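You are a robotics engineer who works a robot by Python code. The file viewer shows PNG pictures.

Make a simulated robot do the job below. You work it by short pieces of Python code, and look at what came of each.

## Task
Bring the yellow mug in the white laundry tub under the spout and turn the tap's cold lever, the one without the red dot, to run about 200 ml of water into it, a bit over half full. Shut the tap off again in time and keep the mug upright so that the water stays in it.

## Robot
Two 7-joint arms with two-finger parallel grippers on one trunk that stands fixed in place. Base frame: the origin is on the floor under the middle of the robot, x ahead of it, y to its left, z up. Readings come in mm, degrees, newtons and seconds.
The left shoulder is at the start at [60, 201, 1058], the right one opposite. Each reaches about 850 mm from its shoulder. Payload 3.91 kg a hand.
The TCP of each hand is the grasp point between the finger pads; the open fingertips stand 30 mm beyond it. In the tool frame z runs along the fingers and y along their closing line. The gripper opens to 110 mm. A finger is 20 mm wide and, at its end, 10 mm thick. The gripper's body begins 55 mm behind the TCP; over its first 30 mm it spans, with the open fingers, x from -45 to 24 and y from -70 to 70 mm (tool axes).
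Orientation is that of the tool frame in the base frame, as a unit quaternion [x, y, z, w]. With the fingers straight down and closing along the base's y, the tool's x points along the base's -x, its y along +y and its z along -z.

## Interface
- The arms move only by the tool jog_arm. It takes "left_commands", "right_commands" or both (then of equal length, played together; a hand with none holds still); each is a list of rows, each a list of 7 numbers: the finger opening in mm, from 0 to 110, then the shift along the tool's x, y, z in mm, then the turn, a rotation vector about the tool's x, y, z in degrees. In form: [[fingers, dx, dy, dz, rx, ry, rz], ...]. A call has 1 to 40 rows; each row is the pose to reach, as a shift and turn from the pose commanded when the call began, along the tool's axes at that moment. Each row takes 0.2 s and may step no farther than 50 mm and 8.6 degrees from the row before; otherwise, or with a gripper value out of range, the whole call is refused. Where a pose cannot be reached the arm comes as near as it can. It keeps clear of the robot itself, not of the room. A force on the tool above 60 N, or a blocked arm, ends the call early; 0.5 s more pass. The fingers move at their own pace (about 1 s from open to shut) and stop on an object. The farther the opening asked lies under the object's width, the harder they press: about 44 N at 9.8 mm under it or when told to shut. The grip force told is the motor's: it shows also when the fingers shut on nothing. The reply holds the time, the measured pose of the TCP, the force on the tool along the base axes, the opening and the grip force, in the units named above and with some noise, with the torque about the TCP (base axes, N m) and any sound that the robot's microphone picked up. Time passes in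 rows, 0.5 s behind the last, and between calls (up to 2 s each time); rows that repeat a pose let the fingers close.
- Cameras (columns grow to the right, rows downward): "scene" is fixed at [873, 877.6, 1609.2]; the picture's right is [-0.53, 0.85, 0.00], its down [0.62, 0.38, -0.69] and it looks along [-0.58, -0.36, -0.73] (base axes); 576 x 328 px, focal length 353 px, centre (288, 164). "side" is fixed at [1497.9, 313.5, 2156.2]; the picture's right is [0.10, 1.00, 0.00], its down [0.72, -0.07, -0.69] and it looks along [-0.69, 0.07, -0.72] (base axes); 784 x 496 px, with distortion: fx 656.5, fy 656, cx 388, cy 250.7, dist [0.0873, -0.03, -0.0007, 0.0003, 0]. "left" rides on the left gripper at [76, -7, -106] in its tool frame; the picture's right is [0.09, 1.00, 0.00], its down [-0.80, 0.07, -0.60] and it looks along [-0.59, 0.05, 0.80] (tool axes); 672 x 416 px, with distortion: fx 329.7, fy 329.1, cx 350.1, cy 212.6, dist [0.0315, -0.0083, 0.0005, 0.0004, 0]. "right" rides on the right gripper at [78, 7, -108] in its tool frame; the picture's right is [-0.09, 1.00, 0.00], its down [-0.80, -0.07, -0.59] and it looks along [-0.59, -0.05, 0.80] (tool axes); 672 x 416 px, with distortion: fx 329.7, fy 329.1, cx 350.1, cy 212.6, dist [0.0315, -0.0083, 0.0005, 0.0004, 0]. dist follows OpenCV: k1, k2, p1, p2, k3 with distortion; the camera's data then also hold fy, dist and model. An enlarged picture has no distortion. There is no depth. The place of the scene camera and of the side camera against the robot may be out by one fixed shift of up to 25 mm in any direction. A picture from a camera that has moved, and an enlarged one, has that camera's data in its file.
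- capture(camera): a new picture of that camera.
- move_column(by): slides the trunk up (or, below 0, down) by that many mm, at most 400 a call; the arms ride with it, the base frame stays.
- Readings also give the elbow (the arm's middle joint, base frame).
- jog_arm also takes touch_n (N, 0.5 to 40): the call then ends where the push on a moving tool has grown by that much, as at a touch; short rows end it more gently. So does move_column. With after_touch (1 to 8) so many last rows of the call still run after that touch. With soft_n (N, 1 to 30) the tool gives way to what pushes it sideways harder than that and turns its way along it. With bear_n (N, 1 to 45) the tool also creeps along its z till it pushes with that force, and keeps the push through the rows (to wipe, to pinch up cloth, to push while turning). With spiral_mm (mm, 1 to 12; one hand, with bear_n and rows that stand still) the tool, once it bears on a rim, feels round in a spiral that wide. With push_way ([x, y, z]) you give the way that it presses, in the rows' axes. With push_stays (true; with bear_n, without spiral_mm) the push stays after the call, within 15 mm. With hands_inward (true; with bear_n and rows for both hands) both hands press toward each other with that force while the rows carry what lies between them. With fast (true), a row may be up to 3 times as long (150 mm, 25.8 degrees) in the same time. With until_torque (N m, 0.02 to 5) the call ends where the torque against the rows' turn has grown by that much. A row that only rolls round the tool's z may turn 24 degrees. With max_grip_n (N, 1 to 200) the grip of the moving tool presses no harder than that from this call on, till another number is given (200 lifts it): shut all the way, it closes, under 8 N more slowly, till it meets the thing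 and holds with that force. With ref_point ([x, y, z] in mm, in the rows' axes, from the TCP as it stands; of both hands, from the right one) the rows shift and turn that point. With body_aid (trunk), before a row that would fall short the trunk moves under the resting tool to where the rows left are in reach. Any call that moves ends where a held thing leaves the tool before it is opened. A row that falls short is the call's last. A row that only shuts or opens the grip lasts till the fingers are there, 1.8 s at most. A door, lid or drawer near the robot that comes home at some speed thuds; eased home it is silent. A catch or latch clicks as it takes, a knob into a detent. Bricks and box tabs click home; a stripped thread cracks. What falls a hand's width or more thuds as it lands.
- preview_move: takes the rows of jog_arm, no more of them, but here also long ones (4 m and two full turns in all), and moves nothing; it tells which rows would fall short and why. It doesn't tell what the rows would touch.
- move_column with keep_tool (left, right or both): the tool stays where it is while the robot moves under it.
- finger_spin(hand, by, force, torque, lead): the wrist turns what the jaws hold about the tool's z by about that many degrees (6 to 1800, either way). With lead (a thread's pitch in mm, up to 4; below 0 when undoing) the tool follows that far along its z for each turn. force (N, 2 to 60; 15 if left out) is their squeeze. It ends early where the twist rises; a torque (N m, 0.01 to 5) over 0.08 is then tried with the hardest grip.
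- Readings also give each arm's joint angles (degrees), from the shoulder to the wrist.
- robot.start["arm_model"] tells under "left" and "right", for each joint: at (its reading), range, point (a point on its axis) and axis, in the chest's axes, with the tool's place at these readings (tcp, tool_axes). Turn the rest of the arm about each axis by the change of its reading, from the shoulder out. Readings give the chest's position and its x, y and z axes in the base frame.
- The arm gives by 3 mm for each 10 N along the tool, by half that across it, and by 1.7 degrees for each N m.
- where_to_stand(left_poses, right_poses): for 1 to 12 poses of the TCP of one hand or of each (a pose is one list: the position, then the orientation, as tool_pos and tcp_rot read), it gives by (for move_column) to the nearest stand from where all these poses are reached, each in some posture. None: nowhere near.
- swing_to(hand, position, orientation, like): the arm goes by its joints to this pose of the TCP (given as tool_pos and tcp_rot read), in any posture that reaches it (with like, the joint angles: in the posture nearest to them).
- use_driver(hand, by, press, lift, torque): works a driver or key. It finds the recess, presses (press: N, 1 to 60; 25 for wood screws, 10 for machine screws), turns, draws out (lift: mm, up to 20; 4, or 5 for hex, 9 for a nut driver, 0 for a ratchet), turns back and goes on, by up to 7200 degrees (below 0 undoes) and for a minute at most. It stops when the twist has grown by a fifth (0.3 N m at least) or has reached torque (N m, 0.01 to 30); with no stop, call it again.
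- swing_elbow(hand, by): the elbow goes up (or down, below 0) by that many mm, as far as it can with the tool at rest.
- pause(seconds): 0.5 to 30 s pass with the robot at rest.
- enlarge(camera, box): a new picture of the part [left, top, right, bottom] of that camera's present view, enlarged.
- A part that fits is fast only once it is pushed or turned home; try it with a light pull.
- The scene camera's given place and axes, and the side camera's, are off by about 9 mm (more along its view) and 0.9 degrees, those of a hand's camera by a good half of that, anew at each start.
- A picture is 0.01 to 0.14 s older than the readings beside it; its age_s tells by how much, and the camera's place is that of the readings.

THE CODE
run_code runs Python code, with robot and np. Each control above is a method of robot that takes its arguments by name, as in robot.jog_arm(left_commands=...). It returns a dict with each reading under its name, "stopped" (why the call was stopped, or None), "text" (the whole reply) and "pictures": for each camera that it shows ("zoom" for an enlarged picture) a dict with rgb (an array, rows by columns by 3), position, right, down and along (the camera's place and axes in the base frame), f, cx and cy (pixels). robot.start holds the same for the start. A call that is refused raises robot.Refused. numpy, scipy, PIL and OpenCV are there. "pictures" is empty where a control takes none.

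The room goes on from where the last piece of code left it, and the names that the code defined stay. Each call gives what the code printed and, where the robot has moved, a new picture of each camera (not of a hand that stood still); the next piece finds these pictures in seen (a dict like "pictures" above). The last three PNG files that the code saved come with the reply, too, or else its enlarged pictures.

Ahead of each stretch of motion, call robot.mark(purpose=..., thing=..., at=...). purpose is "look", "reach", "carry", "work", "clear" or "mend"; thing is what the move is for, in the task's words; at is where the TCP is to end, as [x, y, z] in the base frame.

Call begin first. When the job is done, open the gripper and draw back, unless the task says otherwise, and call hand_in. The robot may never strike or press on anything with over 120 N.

Request:
begin()

```text
The code runs in /workdir/runs/start0.
time: 0.0
left_tool_pos: [331.4, 343.8, 1150.5]
left_tcp_rot: [0.0, 1.0, 0.0, -0.001]
left_wrist_force: [0.1, 0.1, -0.2]
left_moment: [0.0, 0.0, 0.0]
left_grip_width: 110.1
left_grip_force: 0.0
left_joint angles: [6.7, -6.8, 0.2, 98.0, -19.9, 86.6, -5.7]
left_elbow: [20.7, 311.0, 1376.2]
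right_tool_pos: [375.8, 33.0, 1187.3]
right_tcp_rot: [0.0, 1.0, 0.001, -0.001]
right_wrist_force: [0.2, -0.1, -0.2]
right_moment: [0.01, -0.02, -0.01]
right_grip_width: 110.1
right_grip_force: 0.1
right_joint angles: [-32.0, 28.3, 22.6, 75.3, -22.3, 94.8, 55.0]
right_elbow: [195.6, -221.0, 1366.2]
trunk travel left (down, up): [-502.0, 88.0]
chest position: [2.0, 0.7, 1057.1]
chest axes: [[1.0, 0.0002, -0.0012], [-0.0002, 1.0, -0.0008], [0.0012, 0.0008, 1.0]]
at 0 s; pictures: scene, right, left, side
```

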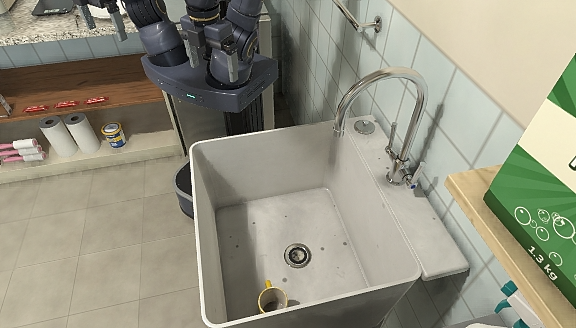

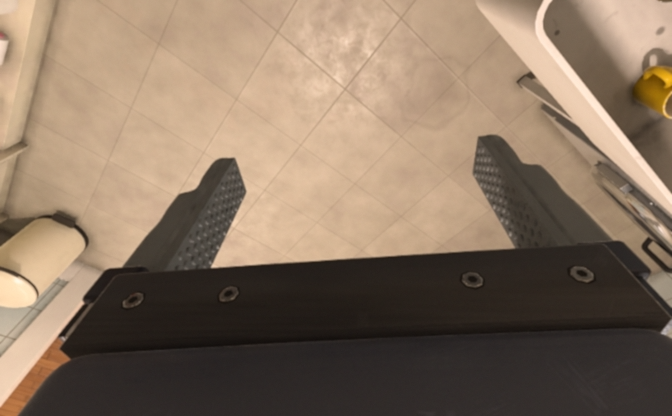

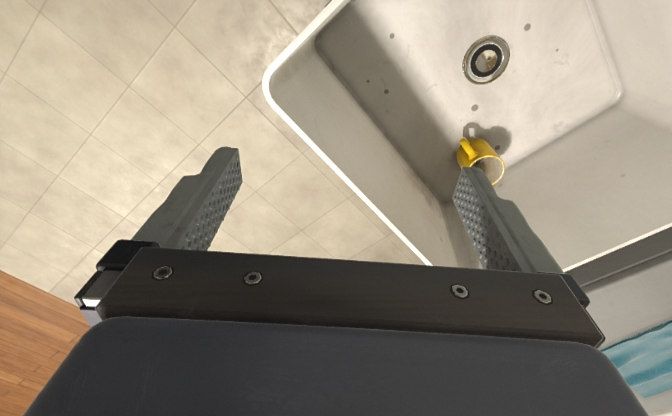

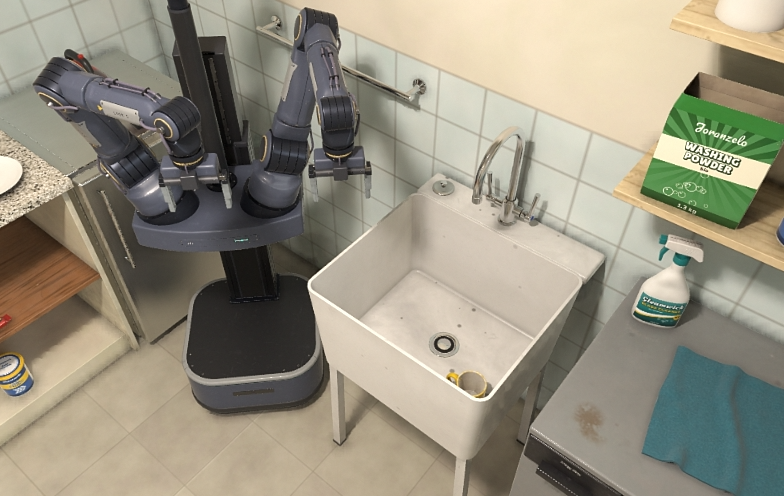

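```python
from PIL import Image
import json
S=robot.start
print(S.keys())
print(S['arm_model'])
for k,p in S['pictures'].items():
    print(k,{a:b for a,b in p.items() if a!='rgb'})
Z={}
Z['s_tap']=robot.enlarge(camera='side',box=[450,115,570,240])['pictures']['zoom']
Z['c_tap']=robot.enlarge(camera='scene',box=[320,55,450,205])['pictures']['zoom']
Z['s_mug']=robot.enlarge(camera='side',box=[420,330,520,410])['pictures']['zoom']
```

```text
dict_keys(['stopped', 'text', 'time', 'left_tool_pos', 'left_tcp_rot', 'left_wrist_force', 'left_moment', 'left_grip_width', 'left_grip_force', 'left_joint angles', 'left_elbow', 'right_tool_pos', 'right_tcp_rot', 'right_wrist_force', 'right_moment', 'right_grip_width', 'right_grip_force', 'right_joint angles', 'right_elbow', 'trunk travel left (down, up)', 'chest position', 'chest axes', 'pictures', 'arm_model'])
{'left': {'at': [6.73, -6.79, 0.22, 98.04, -19.93, 86.58, -5.69], 'range': [[-129.0, 129.0], [-84.0, 118.0], [-147.0, 147.0], [2.0, 152.0], [-164.0, 164.0], [-115.0, 115.0], [-172.0, 172.0]], 'point': [[58.9, 145.5, -150.8], [58.7, 200.6, 0.5], [46.7, 233.7, 95.5], [18.7, 311.0, 317.4], [117.9, 320.9, 311.6], [328.6, 341.9, 299.2], [328.7, 342.0, 229.2]], 'axis': [[-0.0011, 0.3422, 0.9397], [-0.1168, 0.9332, -0.3399], [0.1185, -0.3268, -0.9377], [-0.113, 0.9337, -0.3397], [-0.9934, -0.0991, 0.0581], [-0.0992, 0.9951, 0.0006], [-0.0015, -0.0008, 1.0]], 'slides': [False, False, False, False, False, False, False], 'tcp': [328.9, 342.1, 94.2], 'tool_axes': [[-1.0, -0.0001, -0.0015], [-0.0001, 1.0, 0.0008], [0.0015, 0.0008, -1.0]]}, 'right': {'at': [-32.0, 28.34, 22.63, 75.3, -22.3, 94.84, 54.99], 'range': [[-129.0, 129.0], [-84.0, 118.0], [-147.0, 147.0], [2.0, 152.0], [-164.0, 164.0], [-115.0, 115.0], [-172.0, 172.0]], 'point':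 [[58.9, -146.9, -151.0], [58.7, -202.2, 0.1], [99.4, -208.9, 92.8], [194.4, -224.6, 308.9], [251.5, -143.1, 317.5], [372.6, 30.1, 335.7], [372.7, 30.2, 265.7]], 'axis': [[0.0011, 0.3436, -0.9391], [-0.5303, 0.7964, 0.2908], [0.4015, -0.0662, 0.9135], [-0.7768, 0.5037, 0.378], [0.5712, 0.8163, 0.0859], [-0.8194, 0.5733, -0.0002], [0.001, 0.0011, -1.0]], 'slides': [False, False, False, False, False, False, False], 'tcp': [372.9, 30.3, 130.7], 'tool_axes': [[-1.0, -0.0005, -0.001], [-0.0005, 1.0, 0.0011], [0.001, 0.0011, -1.0]]}}
scene {'position': array([ 873. ,  877.6, 1609.2]), 'right': array([-0.5282,  0.8491,  0.    ]), 'down': array([ 0.6169,  0.3838, -0.6871]), 'along': array([-0.5834, -0.3629, -0.7266]), 'f': 352.9, 'cx': 288.0, 'cy': 164.0, 'age_s': 0.027}
right {'position': array([ 298.8,   39.3, 1296.6]), 'right': array([ 0.0891,  0.996 , -0.002 ]), 'down': array([ 0.8022, -0.0706,  0.5928]), 'along': array([ 0.5903, -0.0545, -0.8054]), 'f': 329.7, 'cx': 350.1, 'cy': 212.6, 'fy': 329.1, 'dist': array([ 0.0315, -0.0083,  0.0005,  0.0004,  0.    ]), 'model': 'radial', 'age_s': 0.032}
left {'position': array([ 255.5,  337.6, 1256.4]), 'right': array([-8.90e-02,  9.96e-01, -3.00e-04]), 'down': array([0.8014, 0.0718, 0.5938]), 'along': array([ 0.5915,  0.0526, -0.8046]), 'f': 329.7, 'cx': 350.1, 'cy': 212.6, 'fy': 329.1, 'dist': array([ 0.0315, -0.0083,  0.0005,  0.0004,  0.    ]), 'model': 'radial', 'age_s': 0.027}
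side {'position': array([1497.9,  313.5, 2156.2]), 'right': array([0.0964, 0.9953, 0.    ]), 'down': array([ 0.7163, -0.0694, -0.6943]), 'along': array([-0.6911,  0.0669, -0.7197]), 'f': 656.5, 'cx': 388.0, 'cy': 250.7, 'fy': 656.0, 'dist': array([ 0.0873, -0.03  , -0.0007,  0.0003,  0.    ]), 'model': 'radial', 'age_s': 0.049}
at 0 s; pictures: 002_zoom.png, 003_zoom.png, 004_zoom.png
```

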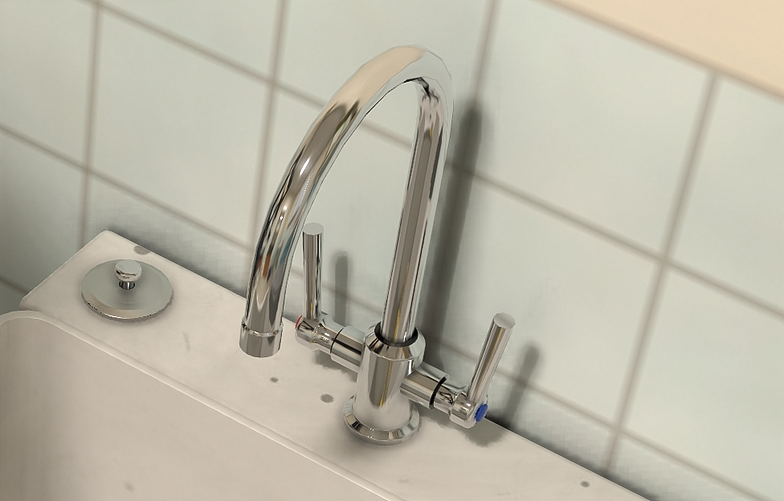

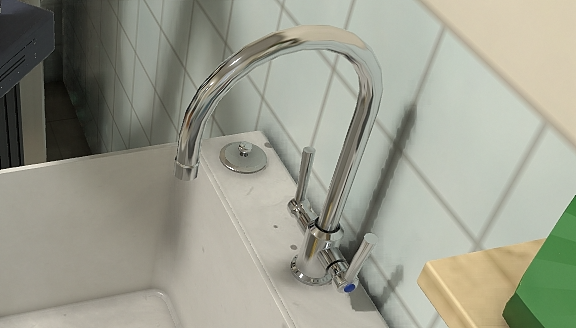

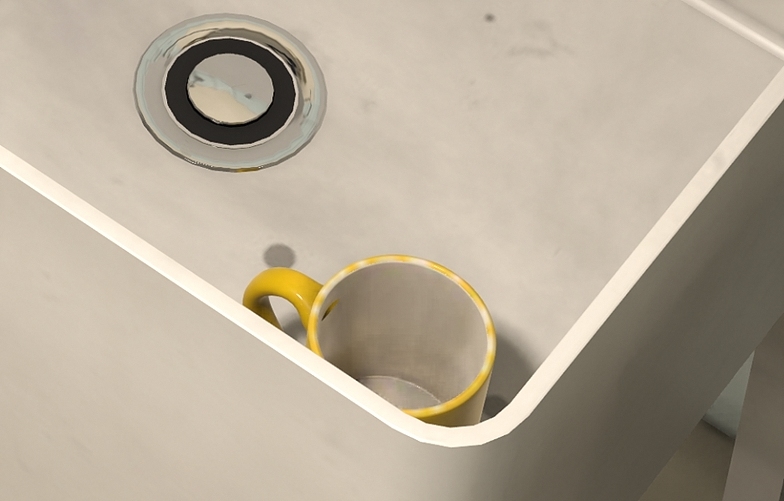

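```python
Z['c_mug']=robot.enlarge(camera='scene',box=[235,235,335,325])['pictures']['zoom']
Z['l_mug']=robot.enlarge(camera='left',box=[420,110,540,200])['pictures']['zoom']
Z['r_mug']=robot.enlarge(camera='right',box=[552,30,672,130])['pictures']['zoom']
for k,p in Z.items():
    print(k,p['rgb'].shape,{a:b for a,b in p.items() if a!='rgb'})
```

```text
s_tap (501, 784, 3) {'position': array([1497.9,  313.5, 2156.2]), 'right': array([0.0964, 0.9953, 0.    ]), 'down': array([ 0.7163, -0.0694, -0.6943]), 'along': array([-0.6911,  0.0669, -0.7197]), 'f': 2641.6, 'cx': -96.0, 'cy': 543.8, 'age_s': 0.049}
c_tap (328, 576, 3) {'position': array([ 873. ,  877.6, 1609.2]), 'right': array([-0.5282,  0.8491,  0.    ]), 'down': array([ 0.6169,  0.3838, -0.6871]), 'along': array([-0.5834, -0.3629, -0.7266]), 'f': 771.6, 'cx': 75.9, 'cy': 238.3, 'age_s': 0.027}
s_mug (501, 784, 3) {'position': array([1497.9,  313.5, 2156.2]), 'right': array([0.0964, 0.9953, 0.    ]), 'down': array([ 0.7163, -0.0694, -0.6943]), 'along': array([-0.6911,  0.0669, -0.7197]), 'f': 4131.5, 'cx': -121.6, 'cy': -497.3, 'age_s': 0.049}
c_mug (328, 576, 3) {'position': array([ 873. ,  877.6, 1609.2]), 'right': array([-0.5282,  0.8491,  0.    ]), 'down': array([ 0.6169,  0.3838, -0.6871]), 'along': array([-0.5834, -0.3629, -0.7266]), 'f': 1286.1, 'cx': 298.9, 'cy': -258.8, 'age_s': 0.027}
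l_mug (416, 672, 3) {'position': array([ 255.5,  337.6, 1256.4]), 'right': array([-8.90e-02,  9.96e-01, -3.00e-04]), 'down': array([0.8014, 0.0718, 0.5938]), 'along': array([ 0.5915,  0.0526, -0.8046]), 'f': 1527.0, 'cx': -260.7, 'cy': 474.2, 'age_s': 0.027}
r_mug (416, 672, 3) {'position': array([ 298.8,   39.3, 1296.6]), 'right': array([ 0.0891,  0.996 , -0.002 ]), 'down': array([ 0.8022, -0.0706,  0.5928]), 'along': array([ 0.5903, -0.0545, -0.8054]), 'f': 1385.8, 'cx': -741.9, 'cy': 756.3, 'age_s': 0.032}
at 0 s; pictures: 005_zoom.png, 006_zoom.png, 007_zoom.png
```

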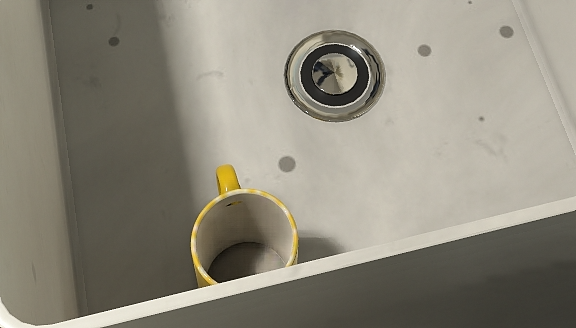

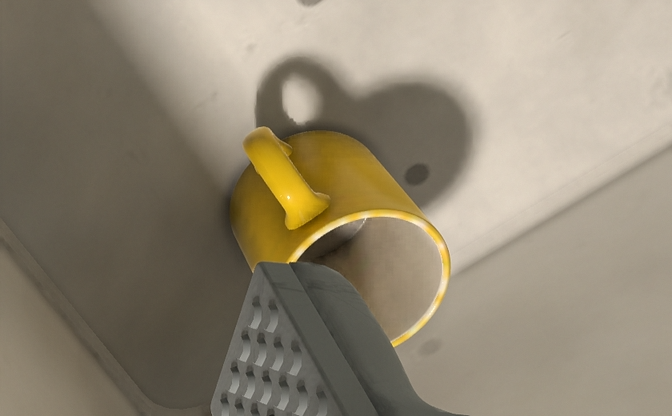

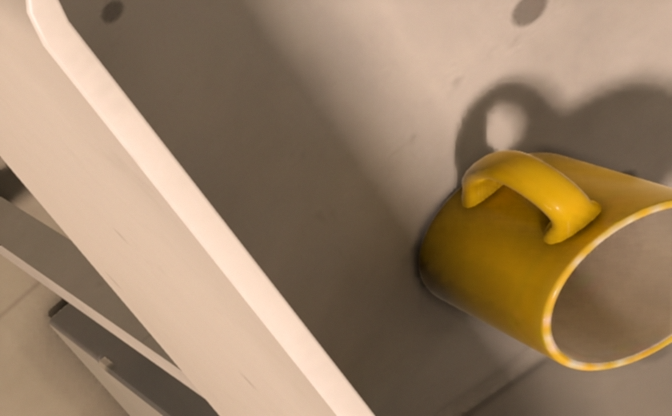

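```python
import cv2
from scipy.spatial.transform import Rotation as Rot
from scipy.optimize import least_squares
np.set_printoptions(precision=2,suppress=True,linewidth=160)
P0=S['pictures']
def Rm(p):
    M=np.array([p['right'],p['down'],p['along']],float)
    u,s,vt=np.linalg.svd(M); return u@vt
def ray(p,u,v):
    K=np.array([[p['f'],0,p['cx']],[0,p.get('fy',p['f']),p['cy']],[0,0,1.]])
    d=np.array(p.get('dist',np.zeros(5)),float)
    x=cv2.undistortPoints(np.array([[[u,v]]],float),K,d)[0,0]
    r=Rm(p).T@np.array([x[0],x[1],1.]); return np.array(p['position'],float),r/np.linalg.norm(r)
def proj(p,X):
    X=np.atleast_2d(np.array(X,float))
    K=np.array([[p['f'],0,p['cx']],[0,p.get('fy',p['f']),p['cy']],[0,0,1.]])
    d=np.array(p.get('dist',np.zeros(5)),float)
    Xc=(X-np.array(p['position']))@Rm(p).T
    return cv2.projectPoints(Xc,np.zeros(3),np.zeros(3),K,d)[0][:,0]
def tri(*obs):
    A=np.zeros((3,3));b=np.zeros(3);rs=[]
    for p,u,v in obs:
        o,r=ray(p,u,v);M=np.eye(3)-np.outer(r,r);A+=M;b+=M@o;rs.append((o,M))
    X=np.linalg.solve(A,b)
    return X,np.array([np.linalg.norm(M@(X-o)) for o,M in rs])
def onz(p,u,v,z):
    o,r=ray(p,u,v);return o+r*(z-o[2])/r[2]
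print('spout',tri((Z['s_tap'],260,347),(Z['c_tap'],186,174)))
print('cold tip',tri((Z['s_tap'],504,320),(Z['c_tap'],371,238)))
print('hot tip',tri((Z['s_tap'],313,229),(Z['c_tap'],309,150)))
print('blue',tri((Z['s_tap'],481,412),(Z['c_tap'],350,288)))
print('plug',tri((Z['s_tap'],127,268),(Z['c_tap'],244,148)))
print('drain',tri((Z['s_mug'],231,88),(Z['c_mug'],335,73),(P0['left'],486,60)))
print('stain',tri((Z['s_mug'],279,256),(Z['c_mug'],287,164),(P0['left'],474.5,107.5)))
print('mug rim',tri((Z['s_mug'],402,337),(Z['c_mug'],244,240),(Z['l_mug'],365,285)))
def zoom(cam,box,name):
    Z[name]=robot.enlarge(camera=cam,box=box)['pictures']['zoom']
zoom('side',[290,160,620,420],'s_tub')
zoom('scene',[170,100,480,328],'c_tub')
zoom('left',[250,0,672,290],'l_tub')
```

```text
spout (array([ 291.77,  653.01, 1058.08]), array([2.44, 2.44]))
cold tip (array([198.96, 844.72, 983.08]), array([2.22, 2.22]))
hot tip (array([ 99.54, 734.23, 989.94]), array([2.56, 2.56]))
blue (array([196.15, 843.86, 894.2 ]), array([1.1, 1.1]))
plug (array([  2.11, 625.75, 878.83]), array([0.15, 0.15]))
drain (array([372.49, 598.92, 576.04]), array([10.94,  4.46,  7.08]))
stain (array([464.  , 607.14, 571.51]), array([11.14,  3.9 ,  7.72]))
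mug rim (array([564.96, 635.67, 658.92]), array([10.26,  2.32,  8.37]))
at 0 s; pictures: 008_zoom.png, 009_zoom.png, 010_zoom.png
```

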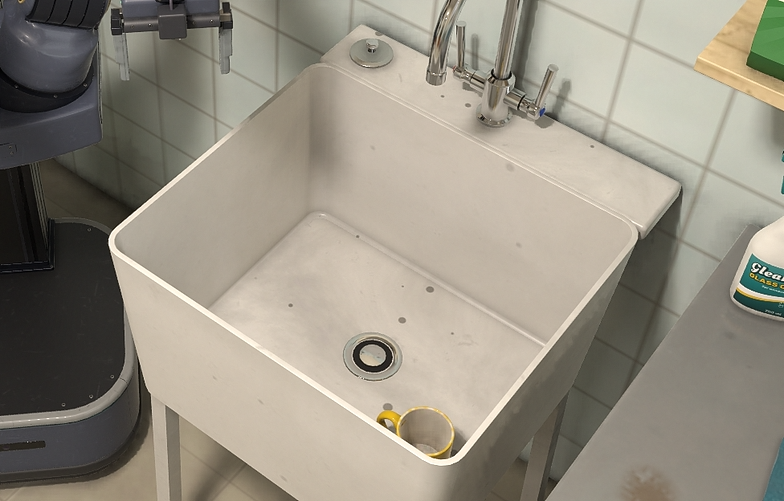

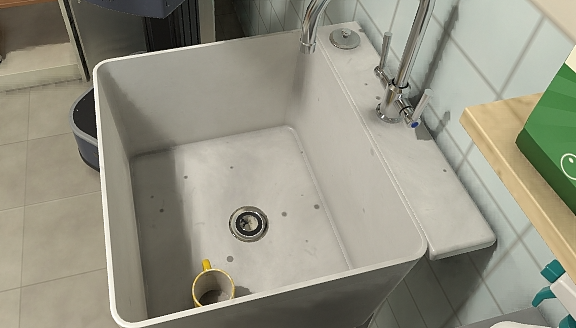

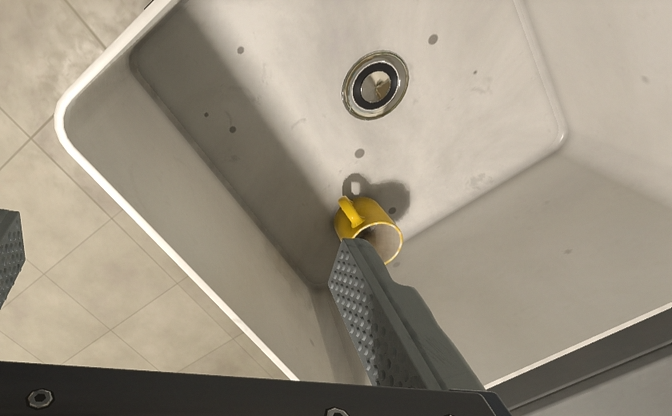

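```python
zoom('side',[280,90,400,215],'s_lh')
zoom('side',[140,100,260,225],'s_rh')
zoom('scene',[160,0,280,100],'c_lh')
```

```text
at 0 s; pictures: 011_zoom.png, 012_zoom.png, 013_zoom.png
```

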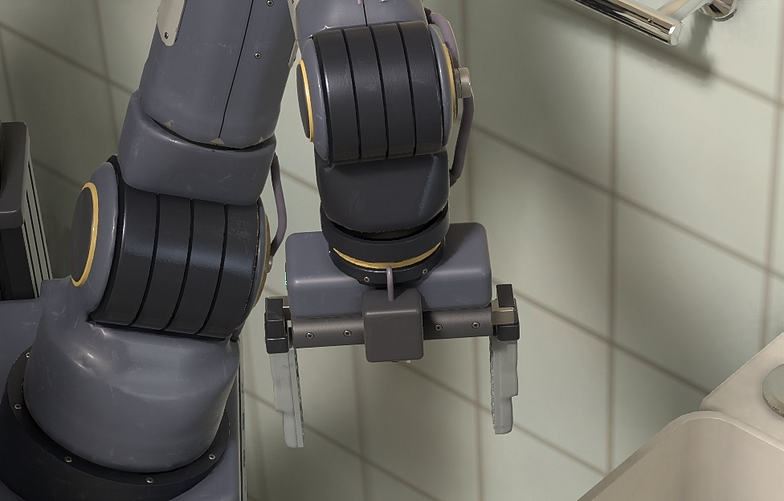

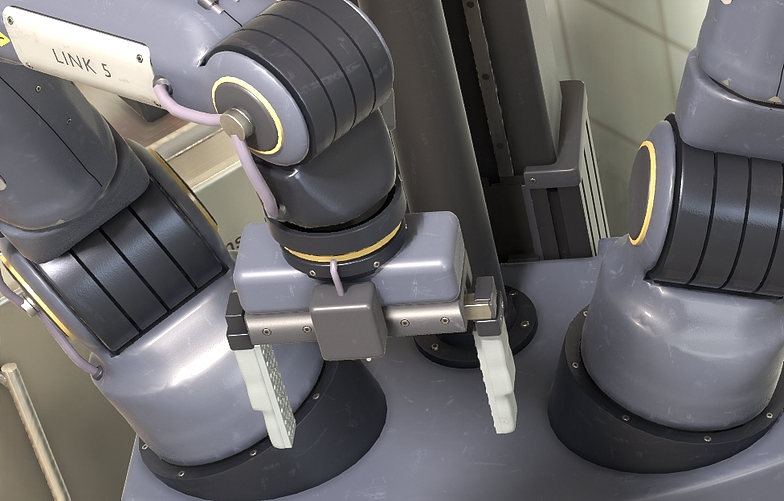

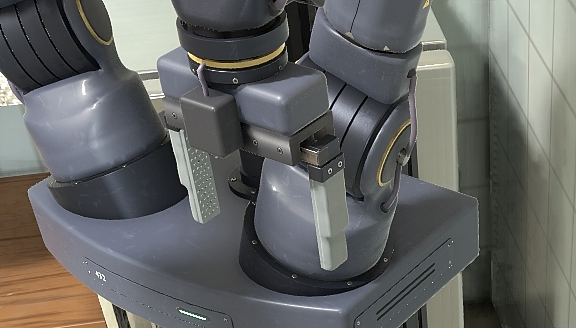

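```python
zoom('side',[465,160,555,235],'s_lev')
zoom('scene',[375,145,435,195],'c_lev')
zoom('scene',[320,90,390,142],'c_out')
```

```text
at 0 s; pictures: 014_zoom.png, 015_zoom.png, 016_zoom.png
```

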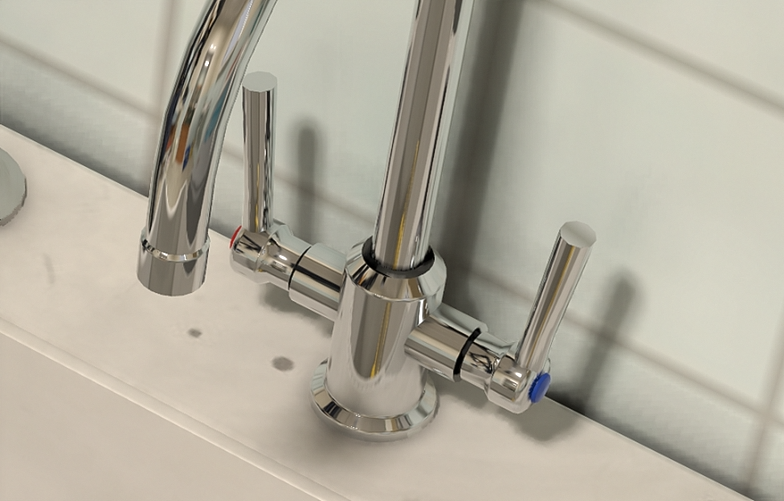

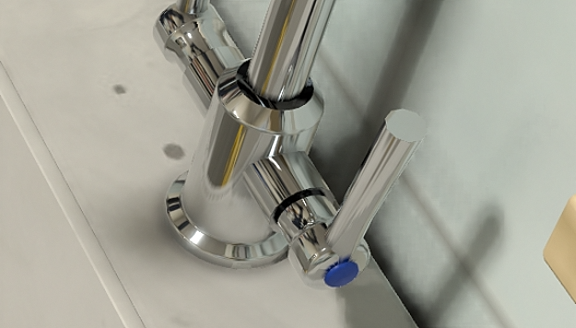

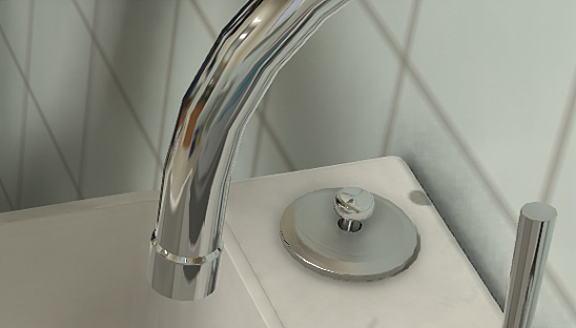

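```python
zoom('side',[370,270,510,365],'s_fl')
zoom('scene',[220,200,360,290],'c_fl')
zoom('left',[350,10,580,150],'l_fl')
```

```text
at 0 s; pictures: 017_zoom.png, 018_zoom.png, 019_zoom.png
```

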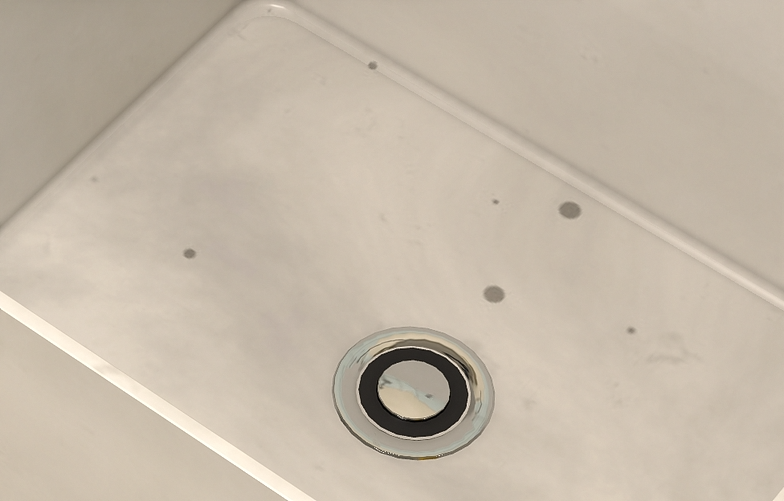

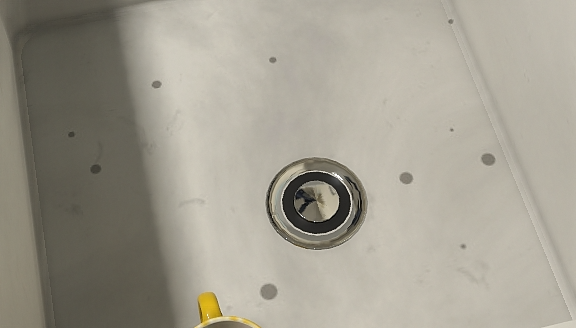

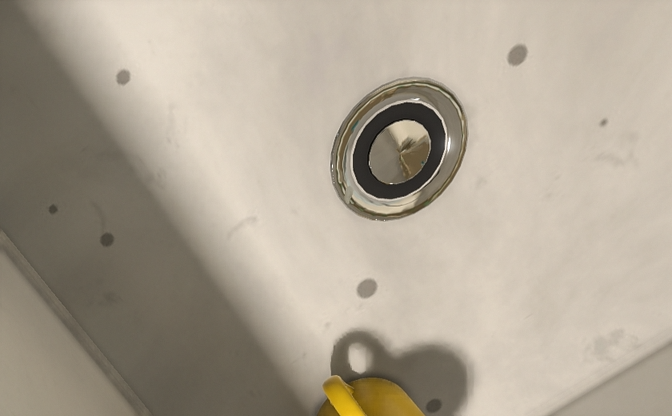

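```python
zoom('right',[460,0,672,130],'r_fl')
zoom('side',[200,370,470,496],'s_tile')
zoom('right',[150,0,520,230],'r_tile')
```

```text
at 0 s; pictures: 020_zoom.png, 021_zoom.png, 022_zoom.png
```

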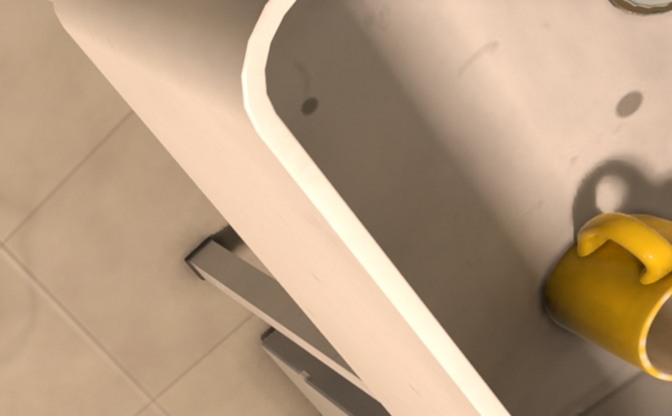

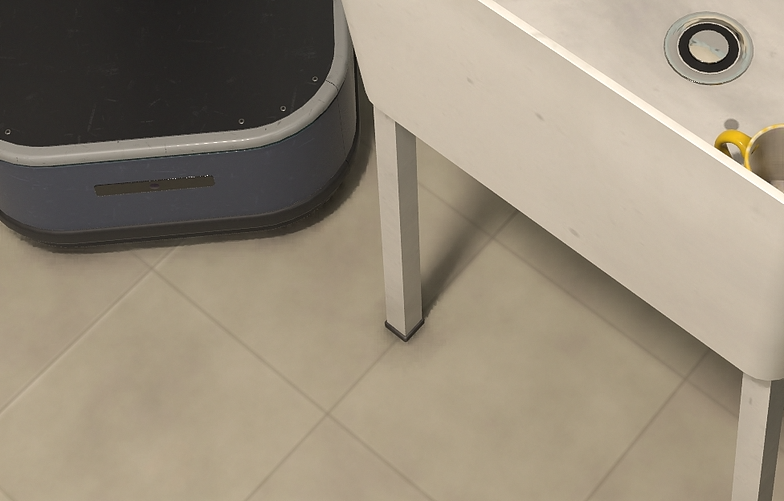

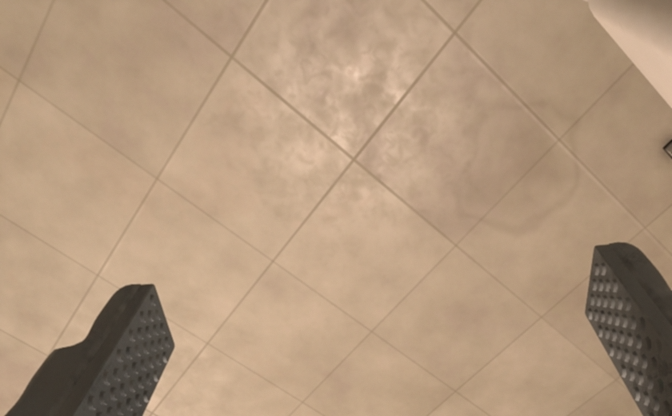

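```python
for uv in [(153,268),(328,413),(493,237),(686,380)]: print('s',uv,onz(Z['s_tile'],*uv,0))
for uv in [(456,33),(354,158),(232,56),(558,140),(456,245),(273,261),(158,178),(373,330),(541,316)]: print('r',uv,onz(Z['r_tile'],*uv,0))
def pose(r,h='left'):
    return np.array(r[h+'_tool_pos'],float),Rot.from_quat(r[h+'_tcp_rot']).as_matrix()
for h,zs in (('left',['s_lh','c_lh']),('right',['s_rh','r_tile'])):
    p,R=pose(S,h)
    for sy in (-1,1):
        for sx in (-1,1):
            X=p+R@np.array([10*sx,55*sy,30])
            print(h,sx,sy,[proj(Z[z],X)[0] for z in zs])
zoom('left',[0,0,330,260],'l_tile')
zoom('scene',[0,160,230,328],'c_tile')
zoom('left',[190,90,530,260],'l_fing')
p,R=pose(S,'left')
print(proj(Z['l_fing'],[p+R@np.array([10*sx,55*sy,30]) for sy in(-1,1) for sx in (-1,1)]))
```

```text
s (153, 268) [233.91 -56.27   0.  ]
s (328, 413) [446.16 157.9    0.  ]
s (493, 237) [231.33 370.01   0.  ]
s (686, 380) [445.8  584.74   0.  ]
r (456, 33) [451.22 197.89   0.  ]
r (354, 158) [660.86 -14.69   0.  ]
r (232, 56) [ 451.5  -228.43   -0.  ]
r (558, 140) [662.2  407.65   0.  ]
r (456, 245) [874.19 198.82   0.  ]
r (273, 261) [ 876.28 -225.43    0.  ]
r (158, 178) [ 665.14 -436.65    0.  ]
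r (373, 330) [1083.28   -8.31    0.  ]
r (541, 316) [1079.62  408.37    0.  ]
left -1 -1 [array([351.33, 460.06]), array([222.42, 250.56])]
left 1 -1 [array([350.12, 437.3 ]), array([239.93, 238.25])]
left -1 1 [array([539.35, 447.91]), array([337.55, 295.14])]
left 1 1 [array([536.48, 425.36]), array([354.3 , 281.63])]
right -1 -1 [array([345.31, 459.14]), array([172.33, 353.2 ])]
right 1 -1 [array([349.29, 434.78]), array([150.87, 288.76])]
right -1 1 [array([546.16, 445.84]), array([574.56, 323.47])]
right 1 1 [array([548.26, 421.73]), array([584.19, 254.01])]
[[ 82.48 218.2 ]
 [ 71.43 140.81]
 [531.37 252.24]
 [555.89 180.47]]
at 0 s; pictures: 023_zoom.png, 024_zoom.png, 025_zoom.png
```

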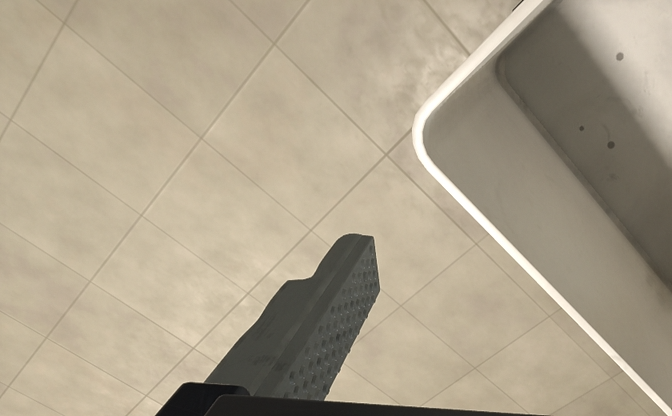

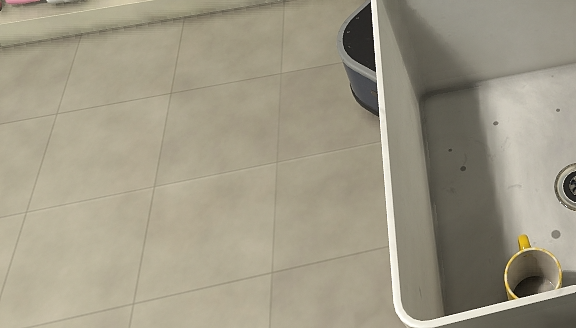

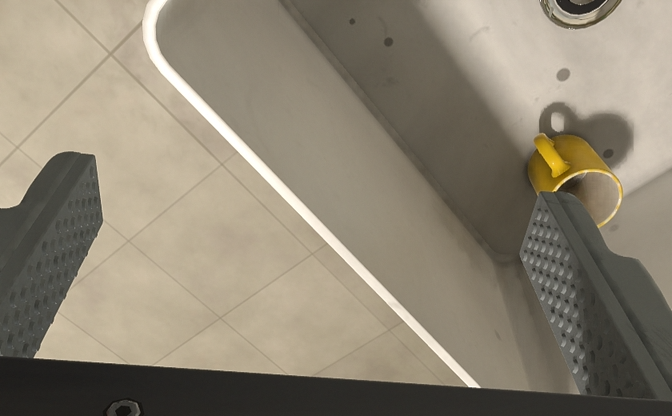

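```python
CAM={'s':'side','c':'scene','l':'left','r':'right'}
OBS=[] # (picname, point id, u, v, sigma px)
def add(z,d,s=1.5):
    for k,(u,v) in d.items(): OBS.append((z,k,u,v,s))
add('s_fl',{'fA':(189.5,253.5),'fB':(494,294),'fC':(569.5,210),'fD':(495.5,201.5),'fE':(631,330.5),'w1':(372.5,65.5),'dr':(413.5,389)})
add('s_mug',{'fG':(279,256)},2)
add('c_fl',{'fA':(272.5,60),'fB':(406,178),'fC':(488,159.5),'fD':(451.5,129.5),'fE':(463,246.5),'w1':(451,21.5),'dr':(317,201),'fG':(268.5,291.5),'fH':(156.5,84.5),'fI':(71.5,134.5),'fJ':(95.5,169)})
add('l_fl',{'fB':(517,55),'fE':(604,122),'dr':(400,152),'fG':(366.5,288),'fH':(123.5,77),'fI':(53,209),'fJ':(107,240),'fK':(434,405)})
add('r_fl',{'fG':(629,104),'fJ':(310,106)})
add('s_lev',{'cold':(578,234),'hot':(260,82),'blue':(540,388),'d1':(195,333),'d2':(283,364)},2)
add('c_lev',{'cold':(406,125),'blue':(342,274),'d1':(120,89),'d2':(174,151)},2)
add('c_out',{'hot':(538,211),'plug':(354,199)},2)
add('s_tap',{'plug':(128,267)},2)
FIX={}
for h in('left','right'):
    p,R=pose(S,h)
    for sx in(-1,1):
        for sy in(-1,1): FIX[(h[0],sx,sy)]=(p,R,sx,sy)
add('s_lh',{('l',-1,-1):(303,446),('l',-1,1):(495,434)},2.5)
add('s_rh',{('r',-1,-1):(293,447),('r',-1,1):(497,434)},2.5)
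add('c_lh',{('l',-1,-1):(205,224),('l',1,-1):(221,212),('l',-1,1):(321,267)},2.5)
add('l_fing',{('l',-1,-1):(103,220),('l',1,-1):(94,154),('l',-1,1):(519,254),('l',1,1):(540,192)},3)
add('r_tile',{('r',-1,-1):(174,345),('r',1,-1):(154,284),('r',-1,1):(585,313),('r',1,1):(596,246)},3)
def tile(z,uvs,s=2):
    for uv in uvs:
        X=onz(Z[z],*uv,0); d=X[:2]-np.array([450,190]); a=(d[0]+d[1])/2**.5/300; b=(d[0]-d[1])/2**.5/300
        print(z,uv,round(a,2),round(b,2)); OBS.append((z,('T',round(a),round(b)),*uv,s))
tile('s_tile',[(153,268),(328,413),(493,237),(686,380)])
tile('r_tile',[(456,33),(354,158),(232,56),(558,140),(456,245),(273,261),(158,178),(373,330),(541,316)])
tile('l_tile',[(275,44),(386,154),(202,138),(311,230),(143,214),(476,244)])
tile('c_tile',[(281,73),(170,93),(57,113),(277,162),(154,186),(26,212),(272,272),(133,303)])
cams=['s','c','l','r']
def corr(p,c,cp=None):
    cp=CP[c] if cp is None else cp
    M=Rm(p); q=dict(p)
    q['position']=np.array(p['position'])+M.T@cp[:3]
    M2=Rot.from_rotvec(np.radians(cp[3:])).as_matrix()@M
    q['right'],q['down'],q['along']=M2
    return q
def BA(verbose=True):
    global CP,PT,GR
    ids=sorted({o[1] for o in OBS if isinstance(o[1],str)})
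    X0=[]
    for i in ids:
        ob=[(Z[o[0]],o[2],o[3]) for o in OBS if o[1]==i]
        X0.append(tri(*ob)[0] if len(ob)>1 else onz(*ob[0],570))
    x0=np.r_[np.zeros(24),np.zeros(3),[450,190,45,300],[9.5,55,30],570,np.ravel(X0)]
    def res(x,out=False):
        cp={c:x[6*i:6*i+6] for i,c in enumerate(cams)}; sh=x[24:27]; g=x[27:31]; fg=x[31:34]; zf=x[34]
        pts=dict(zip(ids,x[35:].reshape(-1,3))); r=[]
        cc={z:corr(Z[z],z[0],cp[z[0]]) for z in {o[0] for o in OBS}}
        an=np.radians(g[2]); U=np.array([np.cos(an),np.sin(an),0]);V=np.array([np.sin(an),-np.cos(an),0])
        for z,k,u,v,s in OBS:
            if isinstance(k,str): X=pts[k]
            elif k[0]=='T': X=np.array([g[0],g[1],0])+g[3]*(k[1]*U+k[2]*V)
            else:
                p,R,sx,sy=FIX[k]; X=p+R@(fg*np.array([sx,sy,1]))
            e=(proj(cc[z],X)[0]-[u,v]); r+=list(e/s)
            if out and np.abs(e).max()>2*s: print('big',z,k,e)
        for c in cams:
            if c in 'sc':
                d=cp[c][:3]-Rm(P0[CAM[c]])@sh; r+=list(d/[4,4,9])+list(cp[c][3:]/.55)
            else: r+=list(cp[c][:3]/[2.5,2.5,6])+list(cp[c][3:]/.33)
        r+=list(sh/14)+list((fg-[9.5,55,30])/[.7,.7,.7])
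        r+=[(pts[i][2]-zf)/1.0 for i in ids if i[0]=='f']
        r+=[(pts['cold'][2]-pts['hot'][2])/1.0,(pts['d1'][2]-pts['d2'][2])/1.]
        if out: return cp,pts,g,sh,fg,zf
        return np.array(r)
    sol=least_squares(res,x0,loss='soft_l1',f_scale=2,x_scale='jac')
    CP,PT,GR,sh,fg,zf=res(sol.x,True)
    cov=np.linalg.pinv(sol.jac.T@sol.jac); sd=np.sqrt(np.diag(cov))
    print('cost',sol.cost,len(sol.fun));print(CP,GR,sh,fg,zf)
    for j,i in enumerate(ids): print(i,PT[i],sd[35+3*j:38+3*j])
BA()
```

```text
s_tile (153, 268) -1.09 0.07
s_tile (328, 413) -0.08 0.07
s_tile (493, 237) -0.09 -0.94
s_tile (686, 380) 0.92 -0.94
r_tile (456, 33) 0.02 -0.02
r_tile (354, 158) 0.01 0.98
r_tile (232, 56) -0.98 0.99
r_tile (558, 140) 1.01 -0.01
r_tile (456, 245) 1.02 0.98
r_tile (273, 261) 0.03 1.98
r_tile (158, 178) -0.97 1.98
r_tile (373, 330) 1.03 1.96
r_tile (541, 316) 2.0 0.97
l_tile (275, 44) -0.94 1.02
l_tile (386, 154) 0.05 1.02
l_tile (202, 138) -0.93 2.01
l_tile (311, 230) 0.05 2.01
l_tile (143, 214) -0.93 2.97
l_tile (476, 244) 1.05 1.03
c_tile (281, 73) -2.09 1.12
c_tile (170, 93) -2.08 2.15
c_tile (57, 113) -2.08 3.14
c_tile (277, 162) -1.07 1.11
c_tile (154, 186) -1.06 2.13
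c_tile (26, 212) -1.05 3.13
c_tile (272, 272) -0.06 1.1
c_tile (133, 303) -0.05 2.12
cost 13.160223192812332 208
{'s': array([15.42,  3.01,  4.09,  0.16, -0.4 , -0.05]), 'c': array([ 2.45, 15.71,  6.15,  0.2 , -0.58, -0.15]), 'l': array([ -0.49,   0.49, -13.67,  -0.19,   0.04,   0.13]), 'r': array([-0.74,  0.88,  2.35,  0.28,  0.32, -0.08])} [458.17 189.21  45.08 299.57] [ 4.9  11.38 -7.2 ] [ 9.43 55.34 30.19] 550.4396090774691
blue [231.46 861.1  912.04] [3.76 2.3  3.71]
cold [233.65 861.81 997.76] [3.36 2.27 2.97]
d1 [131.58 742.72 861.7 ] [3.19 2.01 2.98]
d2 [154.62 776.37 861.73] [3.16 2.08 2.99]
dr [370.9  618.68 552.9 ] [2.14 1.79 2.4 ]
fA [261.   504.65 550.43] [2.42 1.8  2.24]
fB [307.72 675.76 550.51] [2.2  1.92 2.2 ]
fC [250.96 731.17 550.45] [2.6  2.17 2.27]
fD [240.25 688.79 550.49] [2.58 2.09 2.27]
fE [340.86 749.38 550.42] [2.3  2.09 2.24]
fG [464.49 626.09 550.53] [2.12 1.85 2.1 ]
fH [343.49 424.49 550.37] [1.99 1.64 2.21]
fI [430.09 388.76 550.33] [2.05 1.68 2.18]
fJ [447.51 429.91 550.42] [1.99 1.61 2.1 ]
fK [550.89 708.32 550.44] [2.84 2.58 2.29]
hot [128.77 755.75 997.8 ] [3.53 2.02 2.91]
plug [ 27.5  651.41 886.54] [4.41 2.07 3.82]
w1 [128.   632.8  550.59] [4.11 2.15 4.73]
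at 0 s; pictures: none, as the robot has not moved
```

```python
def C(z): return corr(Z[z],z[0])
an=np.radians(45.1); U=np.array([np.cos(an),np.sin(an),0]);V=np.array([np.sin(an),-np.cos(an),0]);W=np.array([0,0,1.])
O=(PT['cold']+PT['hot'])/2;O[2]=0
def tub(X): X=np.array(X)-O; return np.stack([X@U,X@V,X@W],-1)
def base(u,v,z): return O+u*U+v*V+z*W
for k in PT: print(k,tub(PT[k]))
X,e=tri((C('s_lev'),171,273),(C('c_out'),183,280)); print('outlet',X,tub(X),e)
X,e=tri((C('s_lev'),175,240),(C('c_out'),187,243)); print('outlet top',X,tub(X),e)
X,e=tri((C('s_lev'),398,252),(C('c_lev'),276,82)); print('ring',X,tub(X),e)
rim={'s_mug':[(308,335),(320,291),(350,266),(390,255),(440,264),(480,300),(496,345),(486,384),(450,410),(420,417)],
'c_mug':[(191,245),(200,213),(222,194),(245,188),(275,198),(293,220),(298,242),(200,272)],
'l_mug':[(290,258),(320,227),(375,210),(420,218),(447,245),(450,280),(430,318),(400,342)],
'r_mug':[(543,325),(555,285),(590,243),(635,213),(665,202),(555,360),(590,370),(640,358)]}
def rr(x):
    return [np.linalg.norm(onz(C(z),*uv,x[2])[:2]-x[:2])-x[3] for z in rim for uv in rim[z]]
s=least_squares(rr,[565,650,650,40]);print('mug',s.x,tub(s.x[:3]),s.fun)
MUG=s.x.copy()
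X,e=tri((C('s_mug'),272,282),(C('c_mug'),227,176),(C('l_mug'),290,192),(C('r_mug'),555,200)); print('handle',X,tub(X),e)
print('rim outer')
for z,uv in [('s_tub',(200,152)),('s_tub',(290,77)),('s_tub',(130,263)),('s_tub',(400,448)),('s_tub',(480,441)),('s_tub',(625,255)),('s_tub',(500,157)),('s_tub',(681,184)),('s_tub',(361,25)),('c_tub',(110,59)),('c_tub',(100,200)),('c_tub',(300,289)),('c_tub',(496,238))]:
    print(z,uv,tub(onz(C(z),*uv,861)))
print('floor edge')
for z,uv in [('c_fl',(25,100)),('c_fl',(45,300)),('c_fl',(100,22)),('c_fl',(530,220)),('l_fl',(640,355)),('l_fl',(80,335))]:
    print(z,uv,tub(onz(C(z),*uv,550.5)))
def onu(p,u,v,uu):
    o,r=ray(p,u,v); return o+r*(uu-(o-O)@U)/(r@U)
for uv in [(186,150),(195,115),(225,75),(265,48),(315,37),(355,50),(371,85),(360,130),(328,220)]: print('neck c',tub(onu(C('c_tap'),*uv,0)))
for uv in [(263,310),(278,230),(310,160),(360,95),(410,60),(433,110),(420,200),(397,330)]: print('neck s',tub(onu(C('s_tap'),*uv,0)))
X,e=tri((C('s_tub'),696,63),(C('c_tub'),466,107)); print('shelf corner',X,tub(X),e)
def draw(p,polys,fn,sc=1):
    im=cv2.resize(np.ascontiguousarray(p['rgb']).astype(np.uint8),None,fx=sc,fy=sc,interpolation=cv2.INTER_CUBIC)
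    for pl in polys:
        q=proj(p,pl)*sc
        cv2.polylines(im,[np.round(q*16).astype(np.int32)],False,(255,0,0),1,cv2.LINE_AA,4)
    Image.fromarray(im).save(fn)
def circ(c,r,n=60):
    t=np.linspace(0,2*np.pi,n); return np.array(c)+r*np.c_[np.cos(t),np.sin(t),0*t]
for z in('l_mug','r_mug','c_mug'): draw(C(z),[circ(MUG[:3],MUG[3]),circ([*MUG[:2],551],MUG[3])],z+'.png')
```

```text
blue [ 72.53  -1.34 912.04]
cold [ 74.58  -0.29 997.76]
d1 [-81.83  11.47 861.7 ]
d2 [-41.73   4.04 861.73]
dr [ -0.76 268.55 552.9 ]
fA [-159.11  271.2   550.43]
fB [ -4.92 183.51 550.51]
fC [ -5.74 104.18 550.45]
fD [-43.32 126.52 550.49]
fE [ 70.61 155.02 550.42]
fG [ 70.56 329.61 550.53]
fH [-157.66  386.2   550.37]
fI [-121.84  472.77  550.33]
fJ [-80.39 456.06 550.42]
fK [189.79 332.76 550.44]
hot [-74.58   0.29 997.8 ]
plug [-219.97    2.21  886.54]
w1 [-162.21   86.52  550.59]
outlet [ 313.89  675.28 1064.01] [  -0.91  188.22 1064.01] [0.49 0.49]
outlet top [ 314.4   674.87 1081.14] [  -0.84  188.86 1081.14] [0.16 0.16]
ring [179.21 809.4  944.19] [ -0.97  -1.86 944.19] [0.26 0.26]
mug [569.08 654.09 644.53  39.69] [164.21 383.93 644.53] [ 0.34  0.   -0.34  0.16  0.54 -0.97 -0.19  1.12  0.46  0.39 -0.05  0.29  0.3   0.71 -0.26 -0.52 -0.01 -0.4  -0.23  0.84 -0.18 -0.09  0.36  0.38 -0.05 -0.71
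 -0.89 -0.4  -0.23 -0.14 -0.13  0.12 -0.01 -0.21]
handle [529.54 609.56 631.43] [104.77 387.35 631.43] [3.69 2.04 2.49 0.52]
rim outer
s_tub (200, 152) [-285.49  329.69  861.  ]
s_tub (290, 77) [-285.32  121.86  861.  ]
s_tub (130, 263) [-221.25  543.82  861.  ]
s_tub (400, 448) [215.2  549.45 861.  ]
s_tub (480, 441) [282.52 482.36 861.  ]
s_tub (625, 255) [278.21 117.72 861.  ]
s_tub (500, 157) [ 52.46  66.06 861.  ]
s_tub (681, 184) [276.96 -49.05 861.  ]
s_tub (361, 25) [-274.63  -46.6   861.  ]
c_tub (110, 59) [-276.87  506.44  861.  ]
c_tub (100, 200) [ 62.4  547.49 861.  ]
c_tub (300, 289) [280.15 274.44 861.  ]
c_tub (496, 238) [275.96 -49.7  861.  ]
floor edge
c_fl (25, 100) [-169.3   510.77  550.5 ]
c_fl (45, 300) [ 33.77 515.18 550.5 ]
c_fl (100, 22) [-243.64  428.33  550.5 ]
c_fl (530, 220) [ 60.51  88.97 550.5 ]
l_fl (640, 355) [252.2  192.95 550.5 ]
l_fl (80, 335) [-36.44 513.79 550.5 ]
neck c [  -0.    192.46 1096.41]
neck c [  -0.    188.34 1139.03]
neck c [   0.    164.39 1180.65]
neck c [  -0.    129.57 1204.18]
neck c [   0.     81.56 1208.64]
neck c [   0.     35.53 1188.06]
neck c [  -0.      4.98 1143.4 ]
neck c [   0.     -0.38 1085.89]
neck c [ -0.     0.52 952.25]
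neck s [  -0.    191.86 1095.15]
neck s [   0.    186.82 1154.26]
neck s [   0.    159.75 1189.85]
neck s [   0.    109.43 1207.82]
neck s [   0.     51.24 1200.52]
neck s [   0.      6.48 1137.22]
neck s [   0.      1.18 1061.54]
neck s [  0.    -0.46 947.15]
shelf corner [ 506.6   905.33 1244.67] [ 298.07  162.33 1244.67] [3.82 3.82]
at 0 s; pictures: l_mug.png, r_mug.png, c_mug.png
```

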